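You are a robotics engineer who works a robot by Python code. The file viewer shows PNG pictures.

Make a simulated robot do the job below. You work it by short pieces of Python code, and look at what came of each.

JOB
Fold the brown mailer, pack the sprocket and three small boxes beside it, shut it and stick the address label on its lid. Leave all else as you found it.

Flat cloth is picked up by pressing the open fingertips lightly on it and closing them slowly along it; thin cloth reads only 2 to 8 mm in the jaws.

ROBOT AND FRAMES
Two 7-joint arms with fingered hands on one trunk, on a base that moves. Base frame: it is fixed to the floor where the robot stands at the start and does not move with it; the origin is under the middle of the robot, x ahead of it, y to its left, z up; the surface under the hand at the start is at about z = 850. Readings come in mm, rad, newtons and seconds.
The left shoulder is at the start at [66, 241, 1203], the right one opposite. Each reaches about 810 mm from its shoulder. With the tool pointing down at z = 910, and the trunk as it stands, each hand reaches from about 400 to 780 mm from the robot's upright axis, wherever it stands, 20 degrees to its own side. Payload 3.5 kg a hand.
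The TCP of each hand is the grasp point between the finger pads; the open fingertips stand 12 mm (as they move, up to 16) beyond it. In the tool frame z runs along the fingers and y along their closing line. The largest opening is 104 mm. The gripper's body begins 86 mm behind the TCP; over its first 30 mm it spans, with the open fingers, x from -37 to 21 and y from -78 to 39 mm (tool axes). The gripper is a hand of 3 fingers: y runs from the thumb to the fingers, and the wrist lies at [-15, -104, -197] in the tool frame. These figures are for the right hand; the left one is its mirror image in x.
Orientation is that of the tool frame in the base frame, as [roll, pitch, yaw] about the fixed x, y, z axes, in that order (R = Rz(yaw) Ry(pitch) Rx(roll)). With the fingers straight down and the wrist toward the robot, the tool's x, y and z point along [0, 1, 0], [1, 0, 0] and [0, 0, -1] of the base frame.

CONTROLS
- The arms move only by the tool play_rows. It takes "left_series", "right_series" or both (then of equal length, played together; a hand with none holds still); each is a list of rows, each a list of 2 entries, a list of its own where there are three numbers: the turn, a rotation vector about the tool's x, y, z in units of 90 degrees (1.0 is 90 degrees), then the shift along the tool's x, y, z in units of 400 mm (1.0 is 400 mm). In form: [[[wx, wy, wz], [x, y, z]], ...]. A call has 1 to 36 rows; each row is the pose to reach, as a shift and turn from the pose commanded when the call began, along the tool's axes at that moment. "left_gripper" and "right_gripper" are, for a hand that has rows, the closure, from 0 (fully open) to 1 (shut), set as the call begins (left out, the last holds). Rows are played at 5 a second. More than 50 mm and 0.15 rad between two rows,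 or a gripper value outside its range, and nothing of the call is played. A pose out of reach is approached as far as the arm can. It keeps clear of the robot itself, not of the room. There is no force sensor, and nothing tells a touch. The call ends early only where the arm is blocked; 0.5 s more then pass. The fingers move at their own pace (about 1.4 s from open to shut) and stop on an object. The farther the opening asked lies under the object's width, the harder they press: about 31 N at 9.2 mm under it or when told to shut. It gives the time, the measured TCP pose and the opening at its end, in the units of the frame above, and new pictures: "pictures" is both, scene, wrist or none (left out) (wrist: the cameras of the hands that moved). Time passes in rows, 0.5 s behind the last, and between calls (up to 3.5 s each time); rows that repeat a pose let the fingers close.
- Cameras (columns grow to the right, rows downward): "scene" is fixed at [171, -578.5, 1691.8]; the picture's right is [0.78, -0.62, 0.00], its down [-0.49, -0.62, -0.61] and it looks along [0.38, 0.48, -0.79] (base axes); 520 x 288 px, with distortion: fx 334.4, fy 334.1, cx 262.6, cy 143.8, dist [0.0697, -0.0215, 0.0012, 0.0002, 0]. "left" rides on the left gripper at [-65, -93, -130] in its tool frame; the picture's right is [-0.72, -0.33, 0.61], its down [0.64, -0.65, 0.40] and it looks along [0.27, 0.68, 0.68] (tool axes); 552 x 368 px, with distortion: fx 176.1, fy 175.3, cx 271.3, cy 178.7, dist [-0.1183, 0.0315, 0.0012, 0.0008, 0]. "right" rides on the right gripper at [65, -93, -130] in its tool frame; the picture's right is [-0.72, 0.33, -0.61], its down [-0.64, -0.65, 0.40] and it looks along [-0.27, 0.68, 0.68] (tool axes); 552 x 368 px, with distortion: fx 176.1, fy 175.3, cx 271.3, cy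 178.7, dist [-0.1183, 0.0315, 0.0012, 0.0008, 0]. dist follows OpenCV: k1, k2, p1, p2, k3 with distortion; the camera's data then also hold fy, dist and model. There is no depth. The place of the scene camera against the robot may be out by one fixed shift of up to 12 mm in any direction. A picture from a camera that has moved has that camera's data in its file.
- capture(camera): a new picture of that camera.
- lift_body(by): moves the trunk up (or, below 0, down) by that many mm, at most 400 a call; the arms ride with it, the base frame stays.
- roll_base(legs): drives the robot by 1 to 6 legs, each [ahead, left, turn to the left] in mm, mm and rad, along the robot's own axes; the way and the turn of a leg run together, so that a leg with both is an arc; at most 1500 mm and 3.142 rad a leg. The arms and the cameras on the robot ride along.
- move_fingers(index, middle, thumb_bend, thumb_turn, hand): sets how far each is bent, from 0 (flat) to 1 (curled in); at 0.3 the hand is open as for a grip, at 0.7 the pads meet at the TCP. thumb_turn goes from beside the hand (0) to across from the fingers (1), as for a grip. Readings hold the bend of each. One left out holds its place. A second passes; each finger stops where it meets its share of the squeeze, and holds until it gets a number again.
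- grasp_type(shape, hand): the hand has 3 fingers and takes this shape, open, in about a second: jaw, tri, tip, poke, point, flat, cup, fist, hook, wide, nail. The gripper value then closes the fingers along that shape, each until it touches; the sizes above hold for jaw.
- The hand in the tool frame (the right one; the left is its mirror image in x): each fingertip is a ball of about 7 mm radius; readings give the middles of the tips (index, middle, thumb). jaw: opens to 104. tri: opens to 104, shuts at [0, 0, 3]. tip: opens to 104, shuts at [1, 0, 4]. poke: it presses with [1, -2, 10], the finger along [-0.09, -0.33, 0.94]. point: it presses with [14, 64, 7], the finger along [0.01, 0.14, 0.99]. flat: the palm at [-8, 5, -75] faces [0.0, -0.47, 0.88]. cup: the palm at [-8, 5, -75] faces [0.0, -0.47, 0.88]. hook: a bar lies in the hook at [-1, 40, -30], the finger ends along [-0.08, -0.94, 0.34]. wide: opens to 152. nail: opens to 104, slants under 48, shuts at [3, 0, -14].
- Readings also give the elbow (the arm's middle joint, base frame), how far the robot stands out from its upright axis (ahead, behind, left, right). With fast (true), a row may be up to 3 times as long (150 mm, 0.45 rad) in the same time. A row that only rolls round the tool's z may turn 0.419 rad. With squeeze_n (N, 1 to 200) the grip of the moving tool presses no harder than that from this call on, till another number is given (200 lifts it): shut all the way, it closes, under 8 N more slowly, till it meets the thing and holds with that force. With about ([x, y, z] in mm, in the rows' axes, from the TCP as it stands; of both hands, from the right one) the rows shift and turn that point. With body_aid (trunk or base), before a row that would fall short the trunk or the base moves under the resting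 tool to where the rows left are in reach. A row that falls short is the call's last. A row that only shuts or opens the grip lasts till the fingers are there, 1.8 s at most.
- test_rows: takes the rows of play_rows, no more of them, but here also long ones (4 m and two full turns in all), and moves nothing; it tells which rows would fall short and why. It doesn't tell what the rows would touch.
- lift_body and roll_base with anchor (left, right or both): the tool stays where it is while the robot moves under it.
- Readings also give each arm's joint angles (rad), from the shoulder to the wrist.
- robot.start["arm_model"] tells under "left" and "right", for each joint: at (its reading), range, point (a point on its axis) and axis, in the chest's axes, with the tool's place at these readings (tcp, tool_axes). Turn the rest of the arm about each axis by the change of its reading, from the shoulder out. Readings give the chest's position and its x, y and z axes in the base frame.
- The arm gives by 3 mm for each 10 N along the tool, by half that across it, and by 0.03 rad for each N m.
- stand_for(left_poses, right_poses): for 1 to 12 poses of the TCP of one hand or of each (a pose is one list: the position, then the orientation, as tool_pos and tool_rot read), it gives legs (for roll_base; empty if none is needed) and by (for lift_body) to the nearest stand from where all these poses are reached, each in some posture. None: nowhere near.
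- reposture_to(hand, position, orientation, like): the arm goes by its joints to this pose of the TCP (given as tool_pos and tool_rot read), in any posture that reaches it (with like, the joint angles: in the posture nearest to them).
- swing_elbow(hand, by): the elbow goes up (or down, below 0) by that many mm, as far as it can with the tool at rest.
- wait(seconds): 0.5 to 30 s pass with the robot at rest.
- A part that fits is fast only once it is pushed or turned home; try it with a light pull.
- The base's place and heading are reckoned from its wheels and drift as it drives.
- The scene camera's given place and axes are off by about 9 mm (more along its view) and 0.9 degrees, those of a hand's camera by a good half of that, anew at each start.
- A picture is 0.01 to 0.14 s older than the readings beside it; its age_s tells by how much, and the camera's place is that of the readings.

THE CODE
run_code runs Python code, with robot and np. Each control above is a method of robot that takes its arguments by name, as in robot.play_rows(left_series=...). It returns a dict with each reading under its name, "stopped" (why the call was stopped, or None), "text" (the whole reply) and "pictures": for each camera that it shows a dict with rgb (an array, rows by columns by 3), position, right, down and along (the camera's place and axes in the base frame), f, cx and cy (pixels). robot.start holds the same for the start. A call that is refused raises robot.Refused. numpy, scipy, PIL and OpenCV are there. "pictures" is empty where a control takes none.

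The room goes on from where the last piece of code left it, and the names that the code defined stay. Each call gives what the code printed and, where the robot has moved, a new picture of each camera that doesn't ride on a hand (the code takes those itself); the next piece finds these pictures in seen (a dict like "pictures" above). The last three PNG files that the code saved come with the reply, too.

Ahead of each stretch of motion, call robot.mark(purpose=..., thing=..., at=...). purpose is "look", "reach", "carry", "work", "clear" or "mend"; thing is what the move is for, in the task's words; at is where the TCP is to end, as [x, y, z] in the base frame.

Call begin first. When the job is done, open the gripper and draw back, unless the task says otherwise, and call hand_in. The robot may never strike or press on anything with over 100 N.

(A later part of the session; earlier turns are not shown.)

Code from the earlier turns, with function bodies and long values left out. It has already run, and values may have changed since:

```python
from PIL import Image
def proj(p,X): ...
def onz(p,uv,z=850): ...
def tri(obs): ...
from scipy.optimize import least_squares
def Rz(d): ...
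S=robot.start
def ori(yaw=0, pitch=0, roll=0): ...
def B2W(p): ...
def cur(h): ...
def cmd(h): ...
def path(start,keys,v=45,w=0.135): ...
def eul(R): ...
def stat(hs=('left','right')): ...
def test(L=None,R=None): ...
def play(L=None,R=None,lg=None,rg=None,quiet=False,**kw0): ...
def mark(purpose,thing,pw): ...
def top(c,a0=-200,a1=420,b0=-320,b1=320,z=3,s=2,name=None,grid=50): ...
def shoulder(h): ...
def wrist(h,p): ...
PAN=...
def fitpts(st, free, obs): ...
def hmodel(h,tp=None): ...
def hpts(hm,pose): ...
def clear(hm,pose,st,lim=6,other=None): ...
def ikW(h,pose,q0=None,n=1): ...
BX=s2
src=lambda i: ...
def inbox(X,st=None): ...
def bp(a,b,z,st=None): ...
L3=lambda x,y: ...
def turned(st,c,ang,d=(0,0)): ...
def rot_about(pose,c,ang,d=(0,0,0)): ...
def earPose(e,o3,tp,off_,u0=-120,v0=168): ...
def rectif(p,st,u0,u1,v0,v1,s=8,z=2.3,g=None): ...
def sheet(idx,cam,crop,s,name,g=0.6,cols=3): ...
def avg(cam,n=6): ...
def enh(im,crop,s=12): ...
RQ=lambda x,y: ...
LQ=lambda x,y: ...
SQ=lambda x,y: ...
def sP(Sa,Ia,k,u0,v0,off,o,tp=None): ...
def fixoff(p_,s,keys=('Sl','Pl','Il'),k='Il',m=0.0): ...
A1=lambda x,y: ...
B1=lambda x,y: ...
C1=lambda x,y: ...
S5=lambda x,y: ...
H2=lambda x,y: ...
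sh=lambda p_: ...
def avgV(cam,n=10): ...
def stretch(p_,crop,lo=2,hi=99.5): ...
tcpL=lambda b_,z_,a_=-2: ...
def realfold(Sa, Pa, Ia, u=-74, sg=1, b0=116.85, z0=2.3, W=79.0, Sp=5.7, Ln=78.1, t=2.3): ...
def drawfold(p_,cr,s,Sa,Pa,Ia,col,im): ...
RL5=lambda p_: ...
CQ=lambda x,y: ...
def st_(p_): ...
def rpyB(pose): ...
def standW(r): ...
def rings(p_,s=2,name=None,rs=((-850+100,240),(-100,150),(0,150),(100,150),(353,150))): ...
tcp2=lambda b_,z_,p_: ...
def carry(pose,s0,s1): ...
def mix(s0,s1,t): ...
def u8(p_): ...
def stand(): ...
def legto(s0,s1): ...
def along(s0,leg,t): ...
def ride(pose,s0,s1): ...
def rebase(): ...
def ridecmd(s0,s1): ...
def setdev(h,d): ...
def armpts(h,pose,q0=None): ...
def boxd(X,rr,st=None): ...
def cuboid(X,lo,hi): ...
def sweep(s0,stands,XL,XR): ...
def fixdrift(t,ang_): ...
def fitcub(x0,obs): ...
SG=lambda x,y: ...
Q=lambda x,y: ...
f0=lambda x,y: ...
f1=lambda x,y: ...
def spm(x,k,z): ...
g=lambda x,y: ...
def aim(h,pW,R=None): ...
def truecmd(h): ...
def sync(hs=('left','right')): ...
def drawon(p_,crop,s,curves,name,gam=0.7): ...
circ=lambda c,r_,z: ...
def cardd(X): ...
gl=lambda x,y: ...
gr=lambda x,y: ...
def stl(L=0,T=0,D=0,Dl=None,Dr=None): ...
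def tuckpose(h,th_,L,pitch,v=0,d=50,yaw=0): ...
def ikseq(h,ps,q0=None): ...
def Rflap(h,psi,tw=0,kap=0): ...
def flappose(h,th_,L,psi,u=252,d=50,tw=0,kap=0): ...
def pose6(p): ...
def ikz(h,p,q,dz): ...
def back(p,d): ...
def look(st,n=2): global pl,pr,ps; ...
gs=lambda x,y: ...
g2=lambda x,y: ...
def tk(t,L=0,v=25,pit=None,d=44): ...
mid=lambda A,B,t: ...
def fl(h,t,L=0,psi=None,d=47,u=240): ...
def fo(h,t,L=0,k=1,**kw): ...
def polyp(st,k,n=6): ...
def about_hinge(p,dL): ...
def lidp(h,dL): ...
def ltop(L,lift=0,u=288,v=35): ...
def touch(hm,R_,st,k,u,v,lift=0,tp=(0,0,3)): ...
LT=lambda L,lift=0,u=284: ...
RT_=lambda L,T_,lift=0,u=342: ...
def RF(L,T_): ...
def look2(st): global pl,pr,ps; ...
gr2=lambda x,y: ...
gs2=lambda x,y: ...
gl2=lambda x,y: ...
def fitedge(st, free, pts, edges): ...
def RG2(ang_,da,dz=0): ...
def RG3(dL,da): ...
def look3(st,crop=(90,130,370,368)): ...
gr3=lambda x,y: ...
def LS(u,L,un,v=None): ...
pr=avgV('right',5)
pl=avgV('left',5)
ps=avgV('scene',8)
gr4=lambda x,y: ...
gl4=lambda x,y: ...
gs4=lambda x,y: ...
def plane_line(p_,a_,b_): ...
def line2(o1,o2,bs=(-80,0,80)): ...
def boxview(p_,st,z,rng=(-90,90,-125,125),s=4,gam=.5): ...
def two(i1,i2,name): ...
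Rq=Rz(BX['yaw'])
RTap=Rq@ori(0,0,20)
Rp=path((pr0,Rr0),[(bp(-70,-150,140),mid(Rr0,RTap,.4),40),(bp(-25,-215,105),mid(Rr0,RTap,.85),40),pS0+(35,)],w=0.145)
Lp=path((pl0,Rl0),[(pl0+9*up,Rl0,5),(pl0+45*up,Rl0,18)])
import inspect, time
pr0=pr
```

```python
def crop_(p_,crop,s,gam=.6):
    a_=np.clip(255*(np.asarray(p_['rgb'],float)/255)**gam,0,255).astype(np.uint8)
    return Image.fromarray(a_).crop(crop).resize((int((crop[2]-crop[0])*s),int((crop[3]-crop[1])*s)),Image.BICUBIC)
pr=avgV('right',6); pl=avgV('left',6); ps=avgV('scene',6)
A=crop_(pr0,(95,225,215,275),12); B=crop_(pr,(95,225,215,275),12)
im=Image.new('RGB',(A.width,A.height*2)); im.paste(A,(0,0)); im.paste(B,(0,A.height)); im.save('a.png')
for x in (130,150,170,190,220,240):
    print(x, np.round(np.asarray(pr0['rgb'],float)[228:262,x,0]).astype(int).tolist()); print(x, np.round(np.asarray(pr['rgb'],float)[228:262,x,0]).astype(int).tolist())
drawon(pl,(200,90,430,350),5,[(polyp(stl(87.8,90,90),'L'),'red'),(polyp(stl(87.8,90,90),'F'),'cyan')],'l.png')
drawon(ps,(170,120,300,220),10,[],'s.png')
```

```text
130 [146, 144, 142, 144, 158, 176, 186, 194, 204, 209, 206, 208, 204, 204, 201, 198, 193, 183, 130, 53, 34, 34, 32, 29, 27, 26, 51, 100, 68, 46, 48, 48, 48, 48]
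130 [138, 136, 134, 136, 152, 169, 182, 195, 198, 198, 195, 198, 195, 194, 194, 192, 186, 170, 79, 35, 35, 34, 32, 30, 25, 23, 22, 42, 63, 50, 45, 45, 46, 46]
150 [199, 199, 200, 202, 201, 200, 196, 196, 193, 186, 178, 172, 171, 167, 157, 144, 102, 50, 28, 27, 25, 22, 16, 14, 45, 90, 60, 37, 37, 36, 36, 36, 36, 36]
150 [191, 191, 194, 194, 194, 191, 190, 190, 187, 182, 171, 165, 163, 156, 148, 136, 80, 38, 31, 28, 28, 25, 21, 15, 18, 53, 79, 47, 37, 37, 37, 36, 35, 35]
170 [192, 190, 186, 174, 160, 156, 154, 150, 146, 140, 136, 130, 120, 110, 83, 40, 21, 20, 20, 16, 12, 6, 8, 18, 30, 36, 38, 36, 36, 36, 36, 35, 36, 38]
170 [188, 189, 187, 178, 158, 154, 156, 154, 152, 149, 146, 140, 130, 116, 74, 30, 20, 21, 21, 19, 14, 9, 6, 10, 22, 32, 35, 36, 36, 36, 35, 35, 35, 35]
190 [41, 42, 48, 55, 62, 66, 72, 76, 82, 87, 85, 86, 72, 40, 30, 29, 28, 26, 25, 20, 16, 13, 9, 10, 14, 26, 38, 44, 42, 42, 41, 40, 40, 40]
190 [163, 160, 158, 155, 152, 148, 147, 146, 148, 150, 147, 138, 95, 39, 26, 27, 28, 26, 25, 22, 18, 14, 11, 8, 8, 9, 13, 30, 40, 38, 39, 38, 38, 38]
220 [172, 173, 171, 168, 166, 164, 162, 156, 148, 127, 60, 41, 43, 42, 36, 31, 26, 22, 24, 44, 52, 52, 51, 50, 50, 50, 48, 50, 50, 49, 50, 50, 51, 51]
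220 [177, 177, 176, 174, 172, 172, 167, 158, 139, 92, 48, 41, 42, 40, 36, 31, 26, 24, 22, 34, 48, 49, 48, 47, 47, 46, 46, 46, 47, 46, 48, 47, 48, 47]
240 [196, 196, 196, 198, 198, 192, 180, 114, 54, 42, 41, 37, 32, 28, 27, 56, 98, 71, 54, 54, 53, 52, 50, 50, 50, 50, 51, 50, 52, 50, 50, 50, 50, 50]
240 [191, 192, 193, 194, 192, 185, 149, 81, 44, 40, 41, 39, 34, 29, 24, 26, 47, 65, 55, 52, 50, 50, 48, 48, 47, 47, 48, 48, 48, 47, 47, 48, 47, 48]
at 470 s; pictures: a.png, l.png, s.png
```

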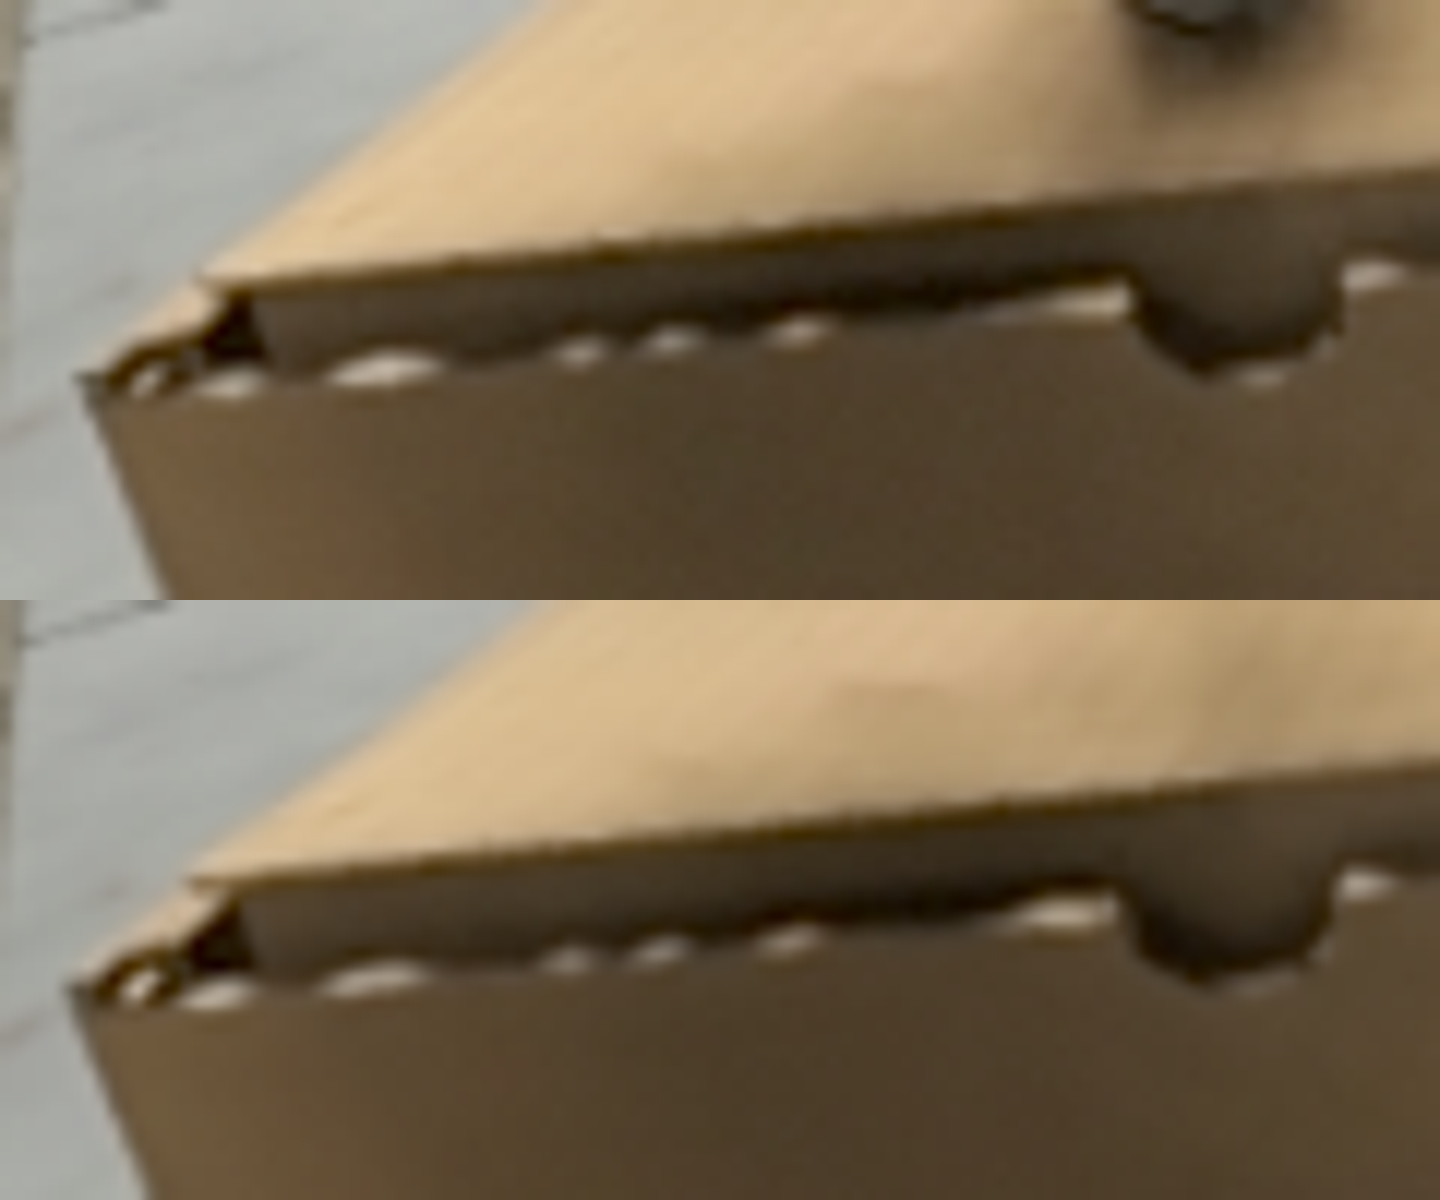

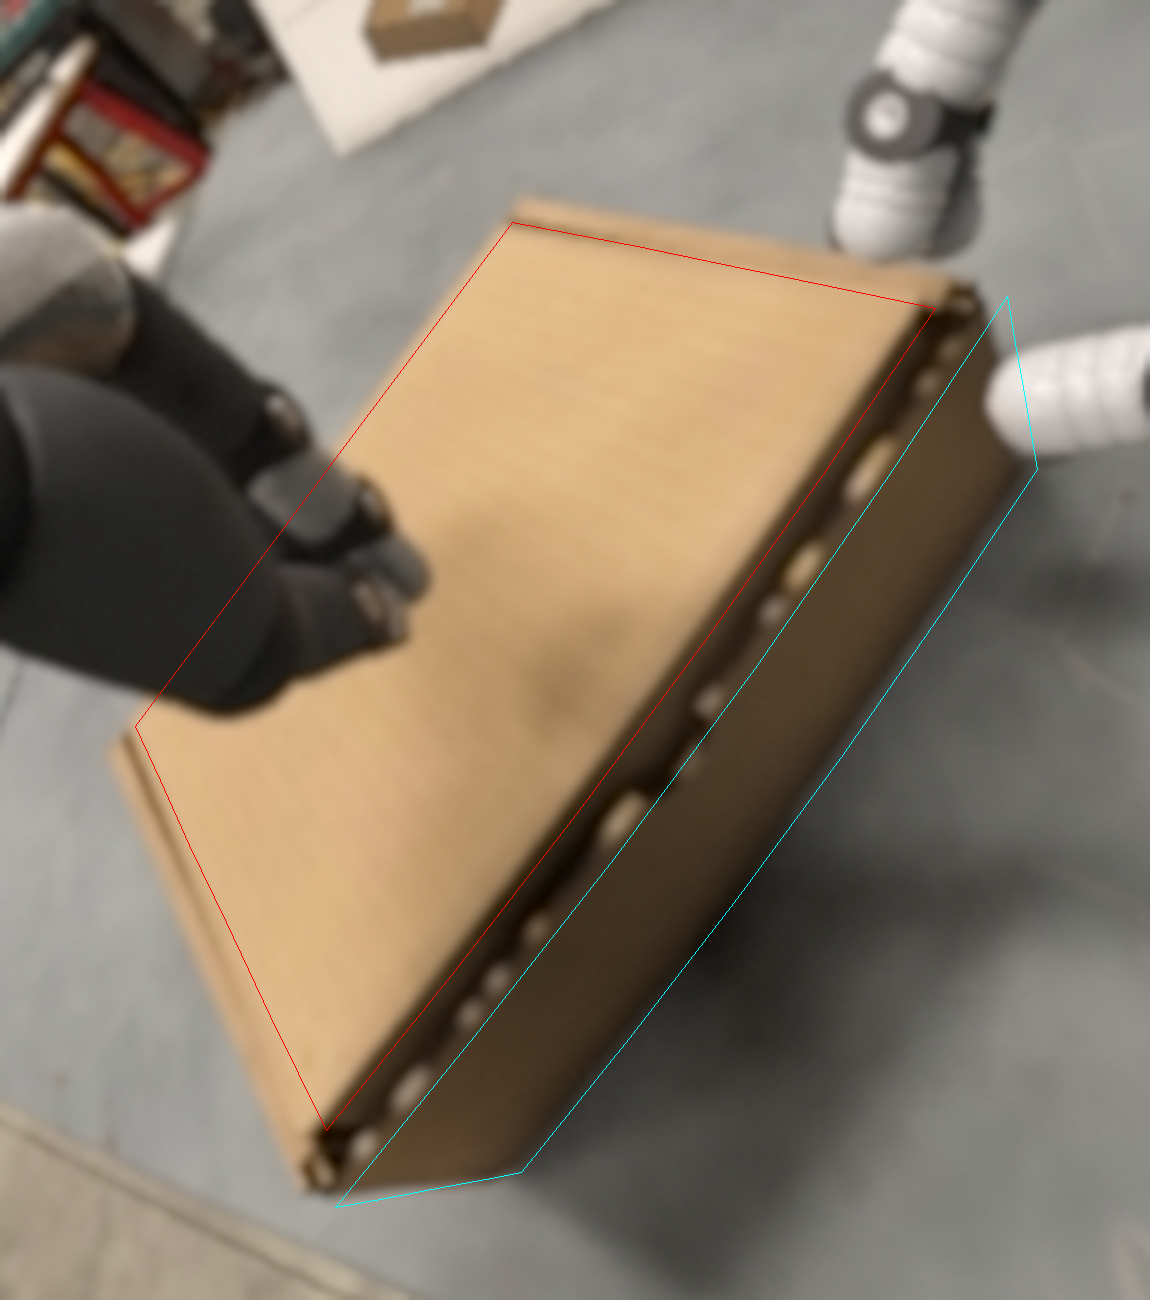

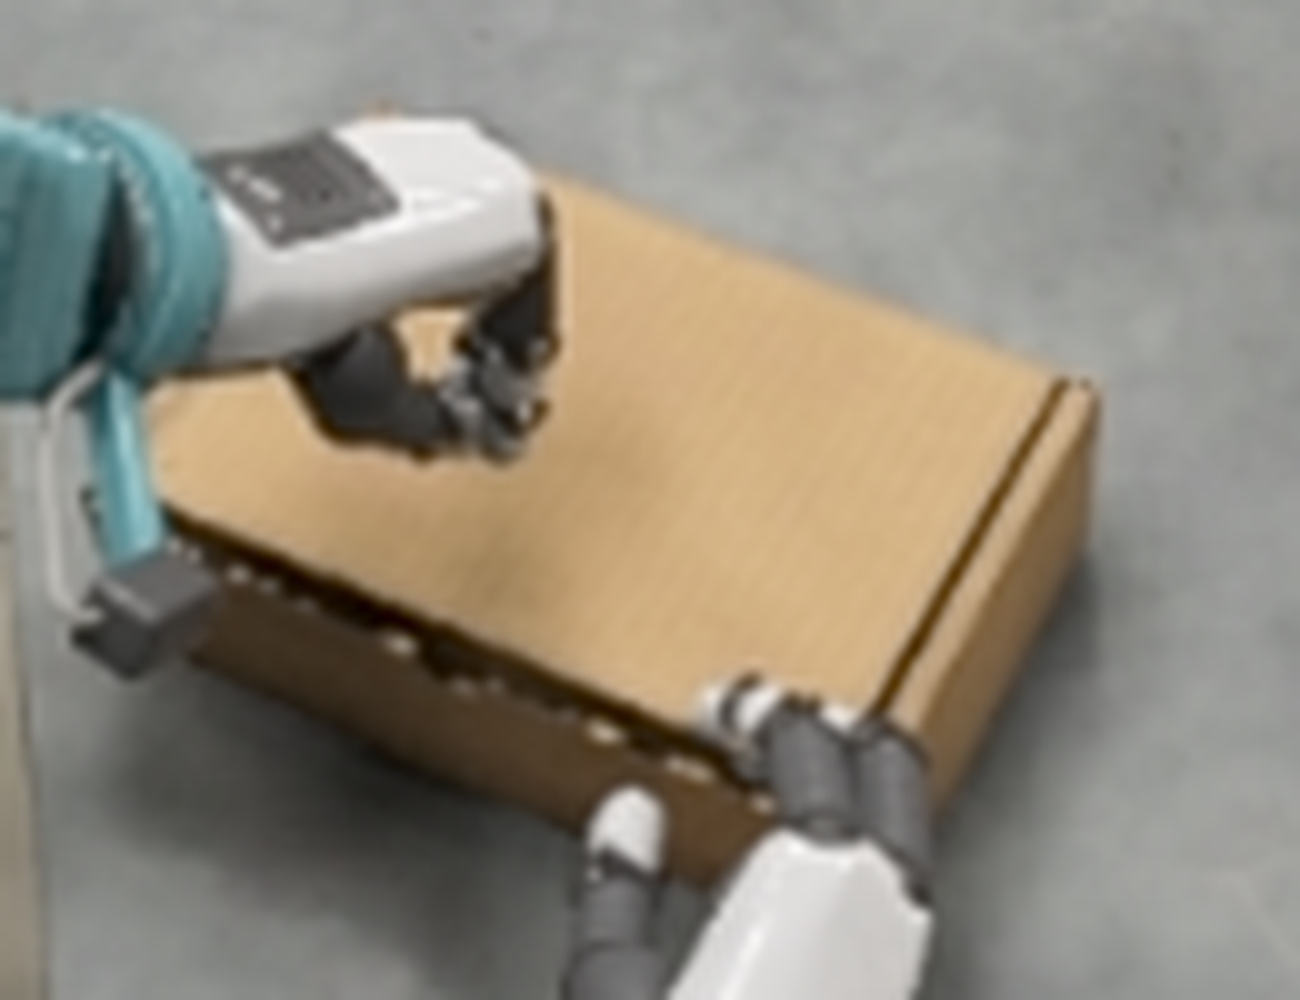

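```python
drawon(ps,(295,210,395,288),14,[],'s.png',gam=.8)
drawon(pl,(352,0,552,120),7,[],'l.png',gam=.6)
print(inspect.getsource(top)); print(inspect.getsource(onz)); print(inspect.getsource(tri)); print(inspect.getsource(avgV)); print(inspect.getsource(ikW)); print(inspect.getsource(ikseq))
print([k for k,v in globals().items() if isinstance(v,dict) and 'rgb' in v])
```

```text
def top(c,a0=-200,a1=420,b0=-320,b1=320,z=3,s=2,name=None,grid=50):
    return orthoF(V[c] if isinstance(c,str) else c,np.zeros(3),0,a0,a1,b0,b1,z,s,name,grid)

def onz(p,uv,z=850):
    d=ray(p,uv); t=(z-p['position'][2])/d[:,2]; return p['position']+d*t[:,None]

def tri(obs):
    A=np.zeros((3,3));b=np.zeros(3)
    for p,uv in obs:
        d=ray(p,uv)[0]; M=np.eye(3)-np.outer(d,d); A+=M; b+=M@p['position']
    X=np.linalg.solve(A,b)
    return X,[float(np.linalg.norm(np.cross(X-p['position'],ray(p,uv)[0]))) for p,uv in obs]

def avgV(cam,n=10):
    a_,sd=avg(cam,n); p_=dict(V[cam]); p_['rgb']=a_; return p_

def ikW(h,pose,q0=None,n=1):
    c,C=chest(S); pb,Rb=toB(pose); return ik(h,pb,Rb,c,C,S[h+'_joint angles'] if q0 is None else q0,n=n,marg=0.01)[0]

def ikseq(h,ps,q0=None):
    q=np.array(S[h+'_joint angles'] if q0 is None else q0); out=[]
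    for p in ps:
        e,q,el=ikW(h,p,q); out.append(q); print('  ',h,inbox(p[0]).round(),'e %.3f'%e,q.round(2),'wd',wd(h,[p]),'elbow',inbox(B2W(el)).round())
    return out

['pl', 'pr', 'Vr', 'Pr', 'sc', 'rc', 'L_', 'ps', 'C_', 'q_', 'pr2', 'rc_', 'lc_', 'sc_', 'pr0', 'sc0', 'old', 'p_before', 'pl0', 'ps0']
at 470 s; pictures: s.png, l.png
```

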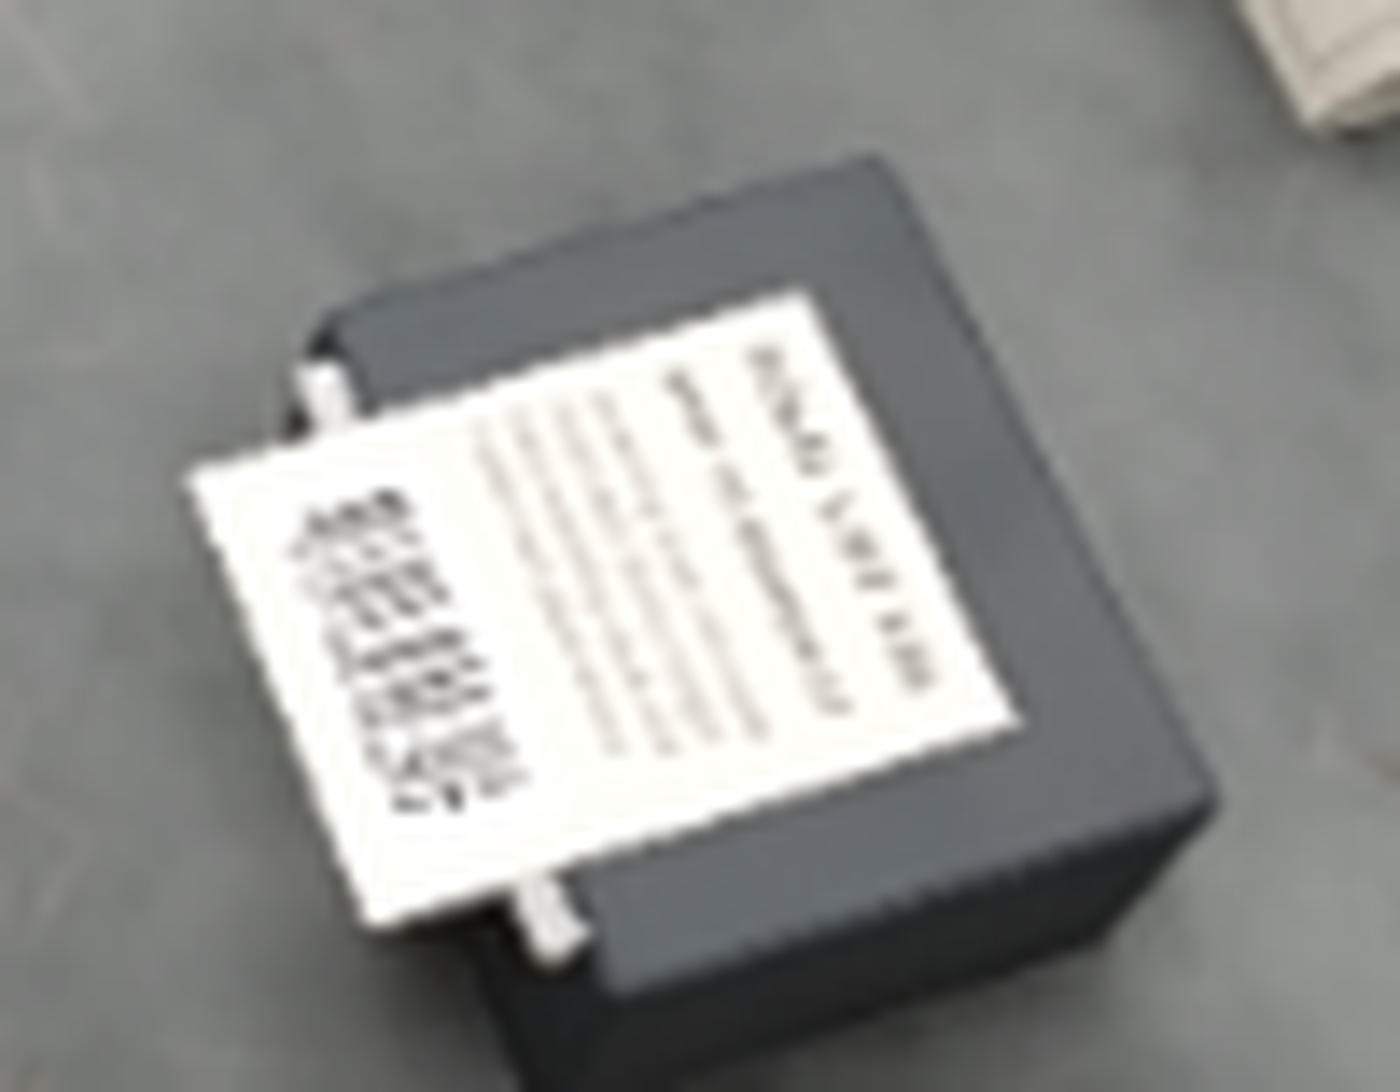

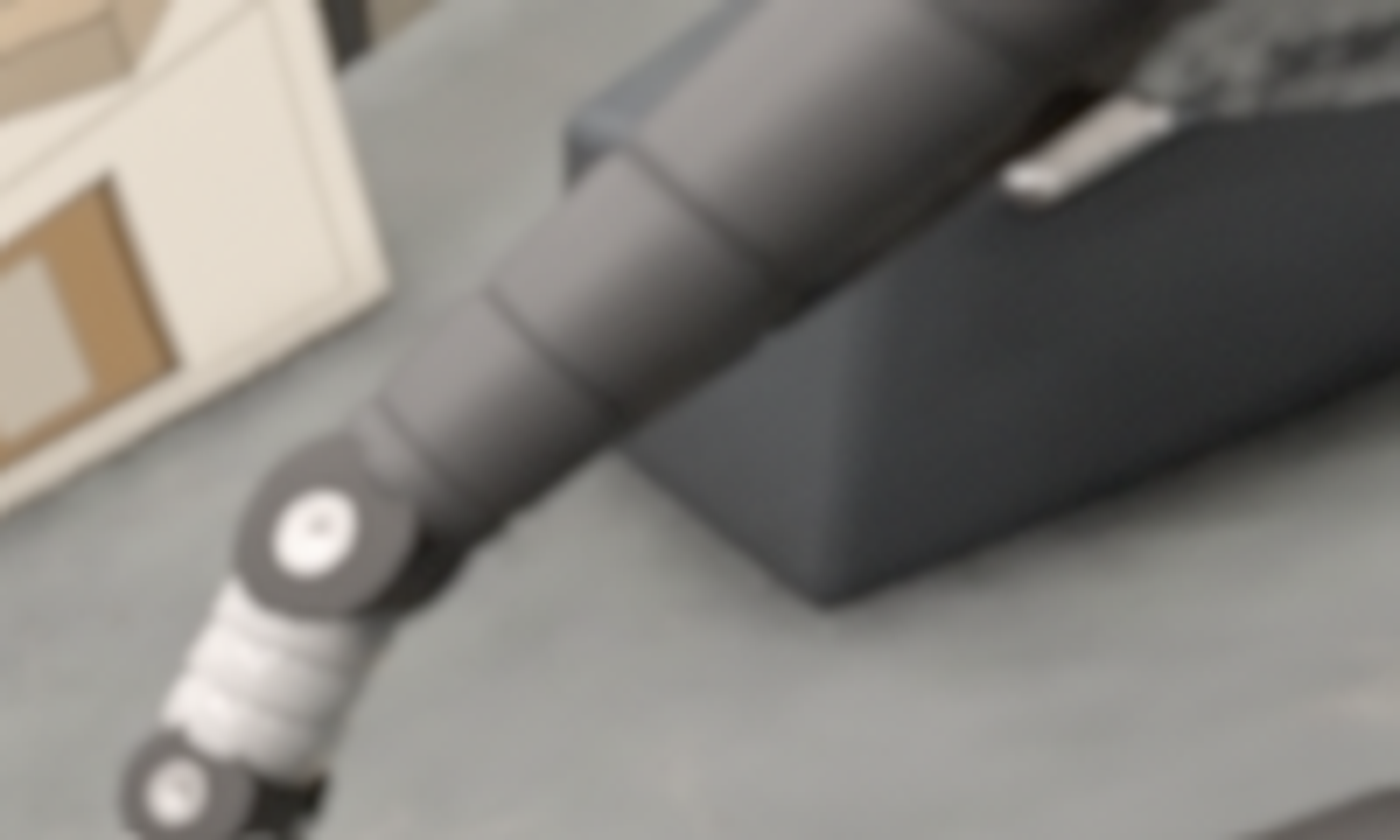

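```python
gS=lambda x,y:(295+x/14-.5,210+y/14-.5); gL=lambda x,y:(352+x/7-.5,y/7-.5)
def dpt(x,u,v,z): return Rz(x[2])@np.array([u,v,0])+[x[0],x[1],z]
def f(x):
    a,b,yw,d,w,h,u0,u1,lw,lz=x; r=[]
    for (u,v,z),px in [((d,w/2,h),(880,150)),((d,-w/2,h),(1222,795)),((0,-w/2,h),(600,1000)),((0,w/2,h),(325,310)),((d,-w/2,0),(1095,950)),((u0,lw/2,h+lz),(185,475)),((u1,lw/2,h+lz),(805,288)),((u1,-lw/2,h+lz),(1022,722)),((u0,-lw/2,h+lz),(368,928))]:
        r+=list(proj(ps,dpt(x,u,v,z))[0]-gS(*px))
    for (u,v,z),px in [((0,w/2,0),(828,608)),((d,w/2,h),(568,125))]:
        r+=list(proj(pl,dpt(x,u,v,z))[0]-gL(*px))
    r.append((lz-1)*.3)
    return np.array(r)
so=least_squares(f,[180,-330,0,110,120,65,-25,90,75,1]); print(so.x.round(1),so.fun.round(1)); DX=so.x
print(tri([(ps,gS(320,365)),(pl,gL(1020,185))]))
print(tri([(ps,gS(880,150)),(pl,gL(568,125))]))
```

```text
[ 184.6 -346.4    3.1  106.6  117.3   70.7  -34.6   81.7   77.4    1.2] [ 0.1  0.3 -0.3  0.7  1.2 -0.4  0.1  0.2  0.6 -1.   0.1 -0.2  0.1  0.2 -0.   0.1 -0.1  0.   0.   1.7  0.5 -0.1  0.1]
(array([ 176.76113696, -296.81108871,   73.0355721 ]), [0.5968980668565366, 0.5968980668564673])
(array([ 287.71374282, -281.52806883,   71.13034395]), [0.009089460978543393, 0.009089460978635685])
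at 470 s; pictures: none, as the robot has not moved
```

```python
def dispd(X,r):
    Y=(X-[DX[0],DX[1],0])@Rz(DX[2])
    return min((cuboid(Y,(-10,-DX[4]/2,0),(DX[3],DX[4]/2,76))-r).min(),(cuboid(Y,(-38,-41,68),(0,41,78))-r).min())
stat(['right'])
hm=hmodel('right')
A0=8
pS0=(bp(A0,-235,38),RTap); pS1=(bp(A0,-165,38),RTap); pS2=(bp(A0,-94,38),RTap)
sync()
Rp=path(cmd('right'),[(bp(-50,-165,140),Rq@ori(-1,22,37)),(bp(-5,-215,100),Rq@ori(0,5,24)),pS0],v=40)
for p in Rp+[pS1]: print(inbox(p[0]).round(),clear(hm,p,stl(87,90,90),10),round(dispd(hpts(hm,p),hm[2])))
for b in (-140,-136,-132): print(b,clear(hm,(bp(A0,b,38),RTap),stl(87,90,90),6))
ikseq('right',[Rp[3],pS0,pS1,pS2]); test(R=Rp+[pS1,pS2])
```

```text
right at [   8.7 -182.2  128.2] [53.8 42.3 47.8] dev [ 1.4 -5.7  6. ] 0.2deg open 18.8 q [-0.51  0.73 -0.41  2.21 -1.31 -0.67  2.59]
   tips [[19.0, -170.9, 137.9], [28.4, -179.1, 126.2], [-6.2, -185.2, 118.3]] tool [[6.1, 16.5, 4.5], [-10.9, 16.6, 2.8], [-0.4, -17.9, 3.0]]
[ -86. -112.  130.] {} 122
[ -68. -139.  135.] {} 115
[ -50. -165.  140.] {} 112
[ -35. -182.  127.] {} 104
[ -20. -198.  113.] {} 88
[  -5. -215.  100.] {} 76
[   2. -225.   69.] {} 63
[   8. -235.   38.] {} 52
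[   8. -165.   38.] {} 73
-140 {}
-136 {'idx-EBr': 5, 'idxTip-EBr': 5, 'idx-Sr': 3, 'idxTip-Sr': 2}
-132 {'thb-EFr': 4, 'thbTip-EFr': 3, 'idx-EBr': 1, 'idxTip-EBr': 1, 'idx-Sr': -1, 'idxTip-Sr': -2, 'thb-Sr': 5, 'thbTip-Sr': 4}
   right [ -35. -182.  127.] e 0.000 [-0.29  1.39 -0.34  2.14 -0.3  -0.45  2.22] wd [330] elbow [-367. -448.  392.]
   right [   8. -235.   38.] e 0.000 [ 0.72  1.29 -1.31  1.66  0.84 -0.3   1.06] wd [434] elbow [-300. -424.  378.]
   right [   8. -165.   38.] e 0.000 [ 0.66  1.17 -1.2   1.77  0.57 -0.5   1.3 ] wd [413] elbow [-287. -406.  348.]
   right [  8. -94.  38.] e 0.001 [ 0.66  1.   -1.16  1.81  0.44 -0.7   1.39] wd [404] elbow [-267. -376.  315.]
10 rows: every row is in reach
right fingertips at the last pose, as now bent (base frame): [[494.0, -179.0, 886.0], [502.0, -193.0, 881.0], [466.0, -200.0, 885.0]]
at 470 s; pictures: scene
```

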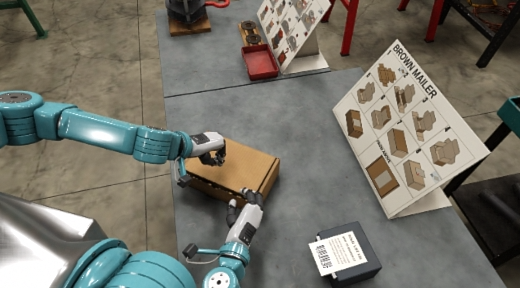

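```python
stat(['right']); print(clear(hm,cur('right'),stl(87,90,90),40)); print(wrist('right',cur('right')).round(), shoulder('right').round(), B2W(S['right_elbow']).round() if 'right_elbow' in S else list(S.keys()))
print(robot.test_rows(right_series=[[[0,0,0],[0,0,0]]])['text'])
print(stand())
```

```text
right at [   8.7 -182.2  128.2] [53.8 42.3 47.8] dev [ 0.8 -1.5  3.5] 0.2deg open 18.8 q [-0.51  0.73 -0.41  2.21 -1.31 -0.67  2.59]
   tips [[19.0, -170.9, 137.9], [28.4, -179.1, 126.2], [-6.2, -185.2, 118.3]] tool [[6.1, 16.5, 4.5], [-10.9, 16.6, 2.8], [-0.4, -17.9, 3.0]]
{'midTip-F': 40, 'mid-L': 39, 'midTip-L': 37, 'mid-T': 39, 'midTip-T': 37}
[ -61. -390.  168.] [-137. -469.  460.] [ -20. -653.  253.]
every row is in reach
right fingertips at the last pose, as now bent (base frame): [[392.0, -230.0, 985.0], [398.0, -240.0, 972.0], [363.0, -232.0, 965.0]]
[-370.84648156 -382.72114838   60.22046822]
at 470 s; pictures: scene
```

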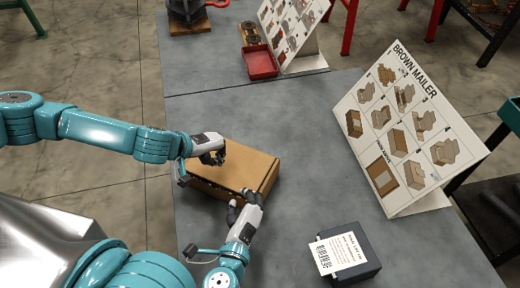

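```python
mark('mend','brown mailer',pS0[0])
play(R=Rp,rg=0.82)
look(stl(87,90,90),4); prA=pr; plA=pl; psA=ps
```

```text
right at [ 192.2 -190.6   37.4] [50.7  0.  20.2] dev [-2.1 -1.8 -0.6] 0.2deg open 18.0 q [ 0.52  1.27 -1.05  1.66  0.92 -0.34  0.92]
   tips [[197.2, -173.6, 35.5], [209.2, -184.1, 29.1], [180.3, -203.1, 34.5]] tool [[5.9, 16.3, 4.2], [-11.3, 15.8, 4.7], [0.2, -17.2, 3.2]]
at 472 s; pictures: scene, l.png, r.png, s.png
```

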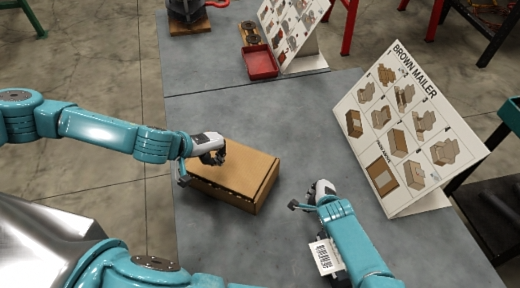

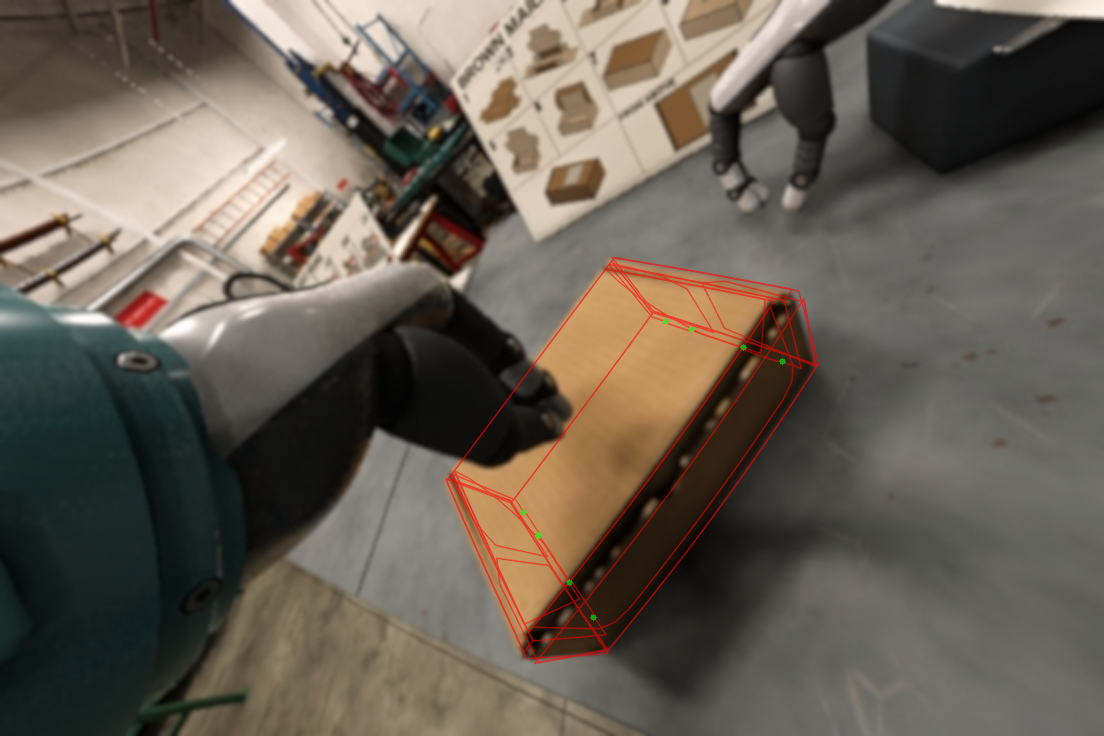

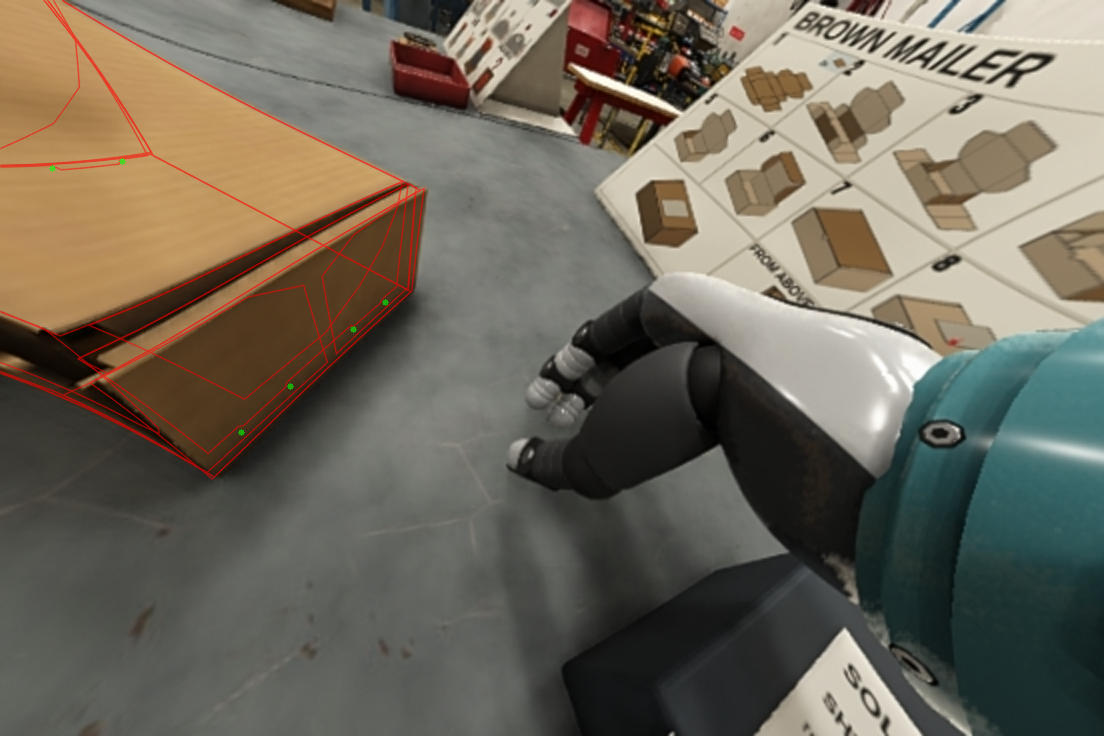

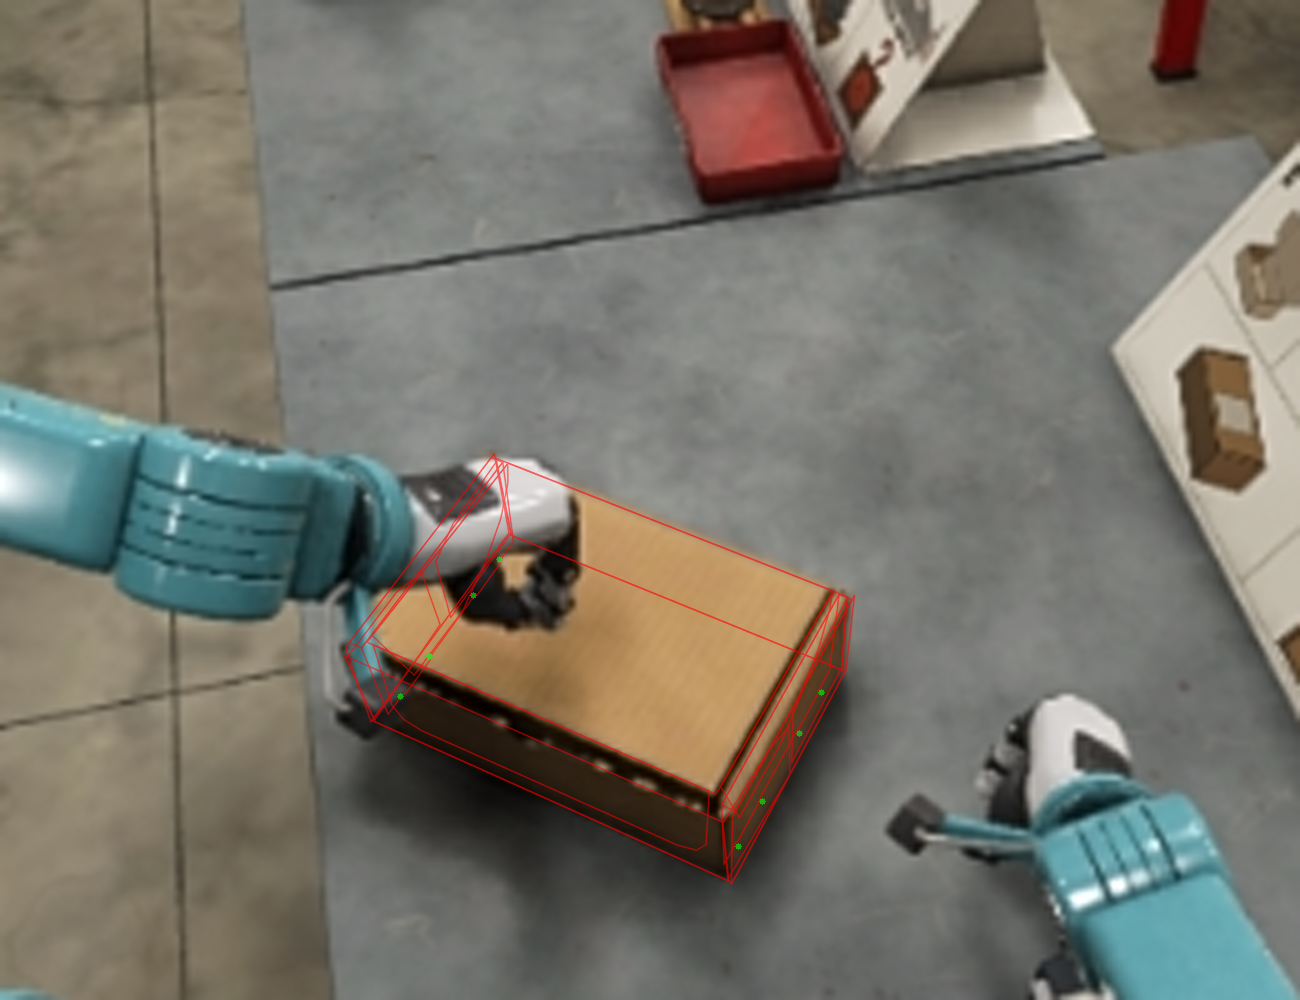

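```python
mark('mend','brown mailer',pS2[0])
play(R=[(bp(A0,-170,38),RTap),(bp(A0,-93,38),RTap)],fast=True)
look(stl(87,90,90),4)
```

```text
right at [ 86.6 -97.8  37.3] [50.5  0.1 19.7] dev [ 1.9  0.7 -0.7] 0.3deg open 17.9 q [ 0.51  0.96 -0.95  1.8   0.48 -0.74  1.24]
   tips [[91.6, -80.8, 35.4], [103.7, -91.4, 29.1], [74.7, -110.3, 34.3]] tool [[5.9, 16.3, 4.2], [-11.3, 15.8, 4.7], [0.2, -17.2, 3.2]]
at 472 s; pictures: scene, l.png, r.png, s.png
```

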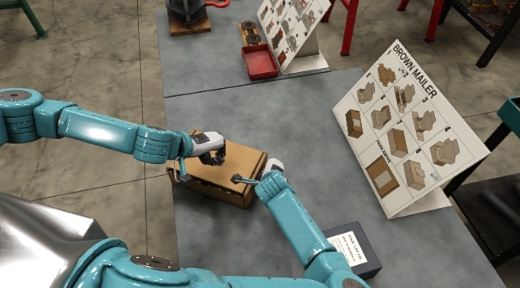

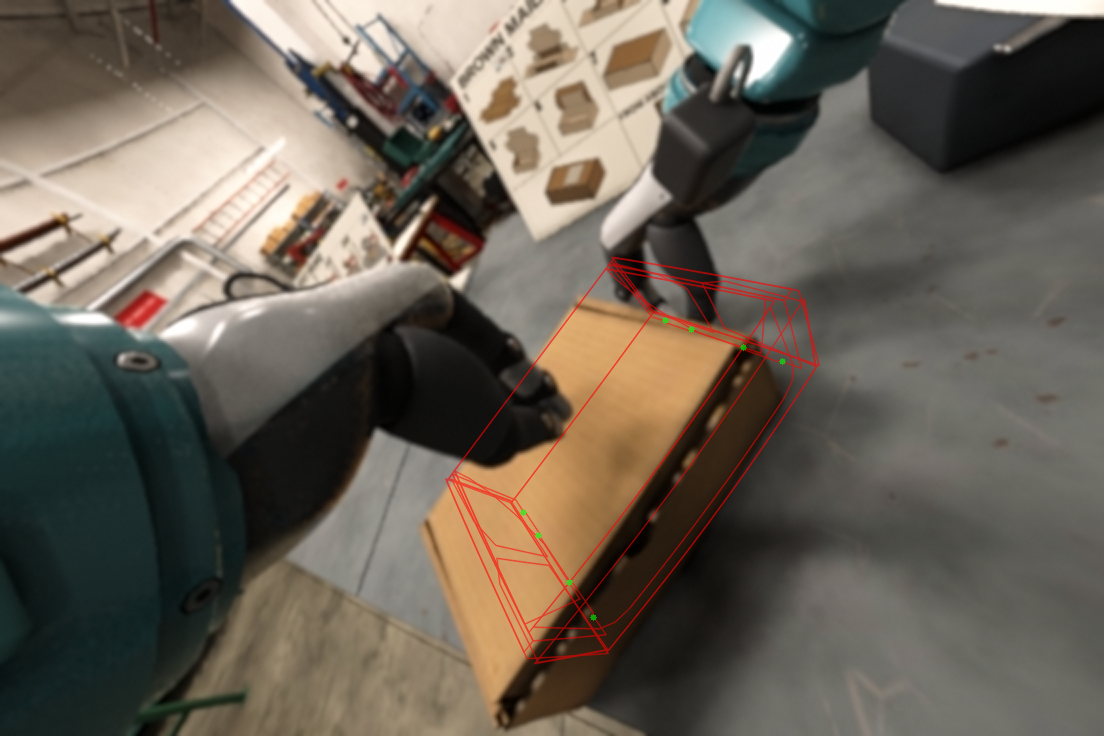

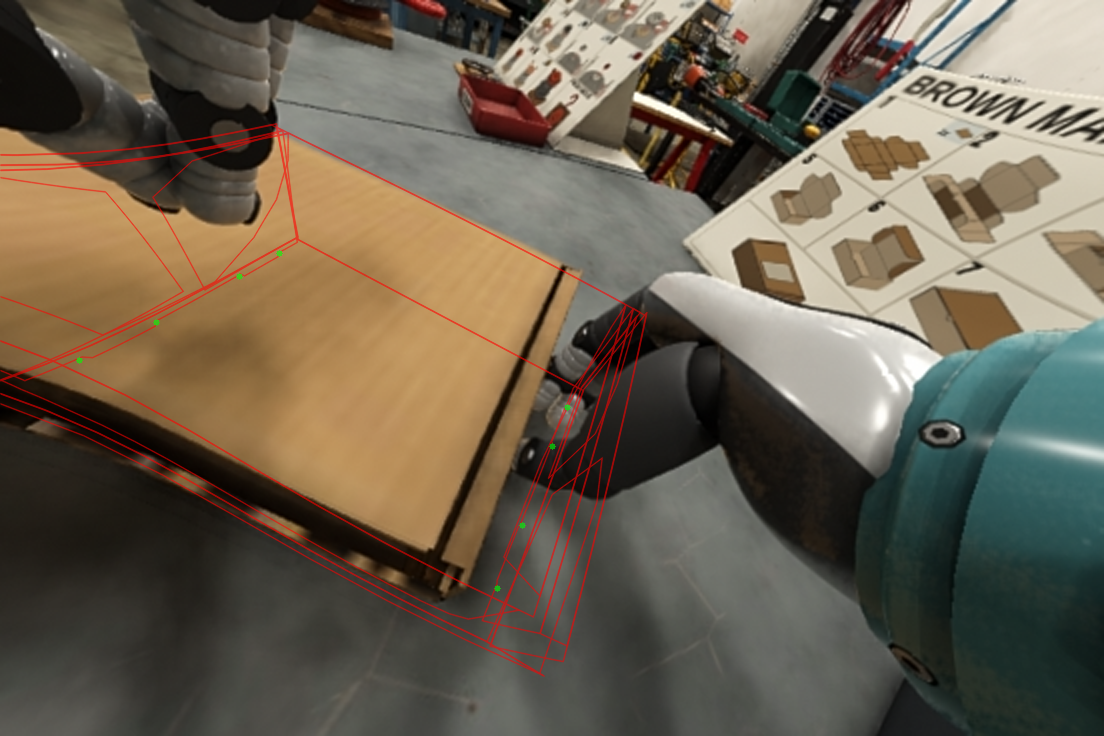

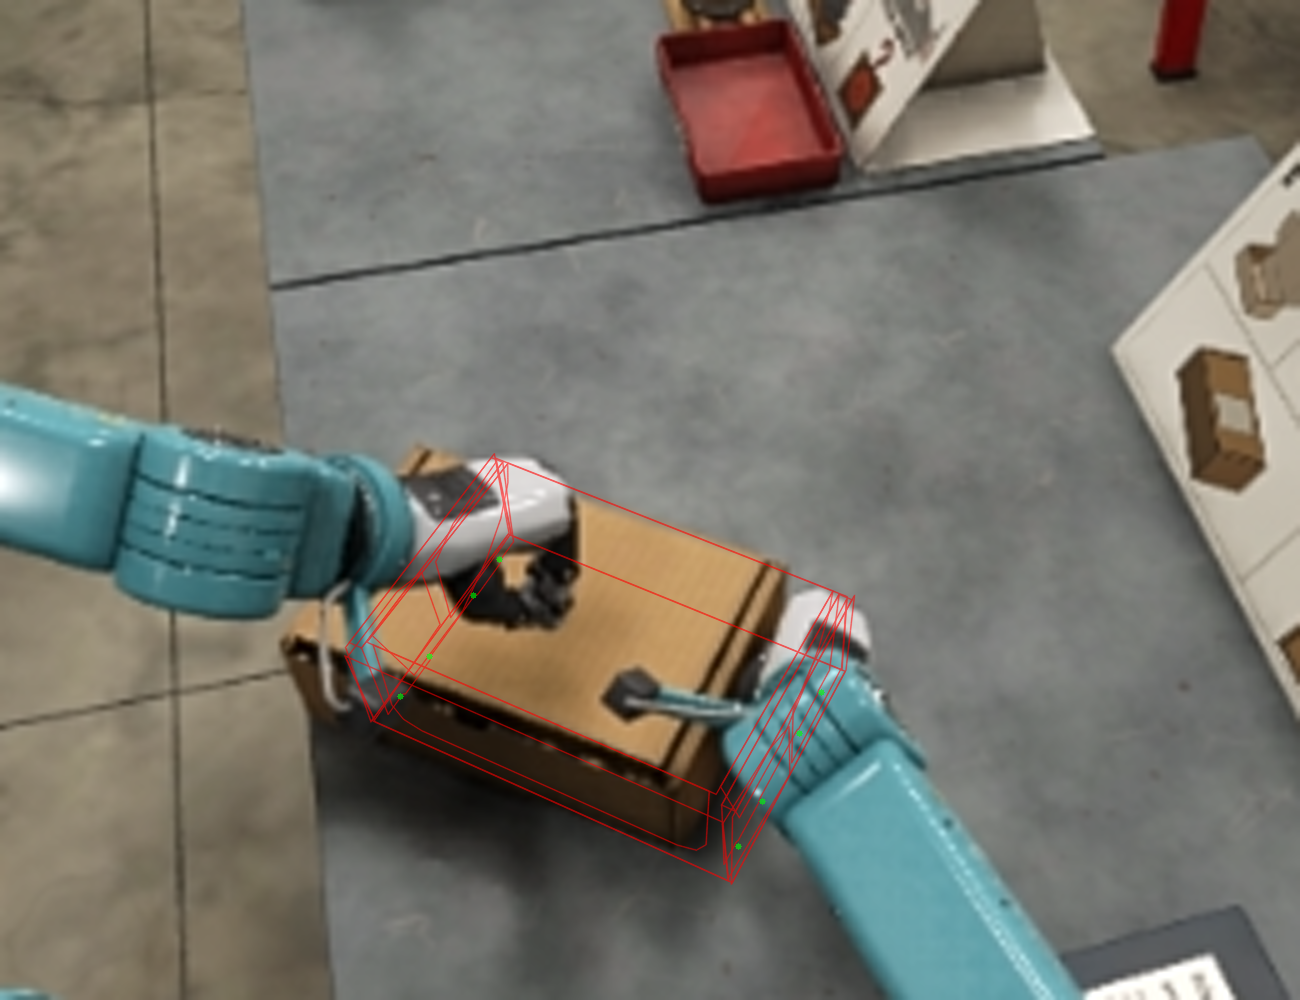

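```python
BXo=dict(BX)
s_=fitpts(stl(87,90,90),['a','b','yaw'],[(ps,'Sr',77.5,-197,gs(790,567)),(ps,'Sl',77.5,197,gs(420,443)),(ps,'Sl',-77.5,197,gs(281,642)),(ps,'base',-76.5,-118,gs(676,848)),(pr,'Sr',77.5,-197,g2(581,270)),(pl,'Sl',77.5,197,g2(420,523)),(pl,'Sr',77.5,-197,g2(578,297))])
BX.update({k:s_[k] for k in ('a','b','yaw')}); Rq=Rz(BX['yaw']); ea=Rq[:,0]; eb=Rq[:,1]
print(inbox(cur('left')[0]).round(1), bp(-77.5,119,0).round())
sync(['left']); p0,R0=cmd('left')
pP=np.r_[p0[:2],89.5]
Lp=[(np.r_[p0[:2],z],R0) for z in (116,103,97,93,89.5)]
mark('work','brown mailer lid',pP); play(L=Lp)
look(stl(90,90,90),4)
```

```text
{'a': -23.2, 'b': -23.0, 'yaw': 53.9} res [-0.2 -0.9  1.1 -0.5  0.7 -0.8  1.1  0.6 -1.2  0.3 -0.2  0.8  0.8 -0.8]
[-39.4 -25.2 133.6] [-165.  -16.    0.]
left at [-26.  -69.5  98.2] [30.2  8.5 -0.3] dev [ 0.2 -0.7  8.7] 0.6deg open 0.0 q [ 1.13  0.01 -1.64  1.52  0.34 -1.12  1.23]
   tips [[-19.2, -72.7, 93.7], [-29.6, -58.5, 95.9], [-27.4, -68.5, 97.6]] tool [[-6.1, 3.6, 5.1], [11.3, 2.1, 2.6], [1.6, -0.7, 0.5]]
at 474 s; pictures: scene, l.png, r.png, s.png
```

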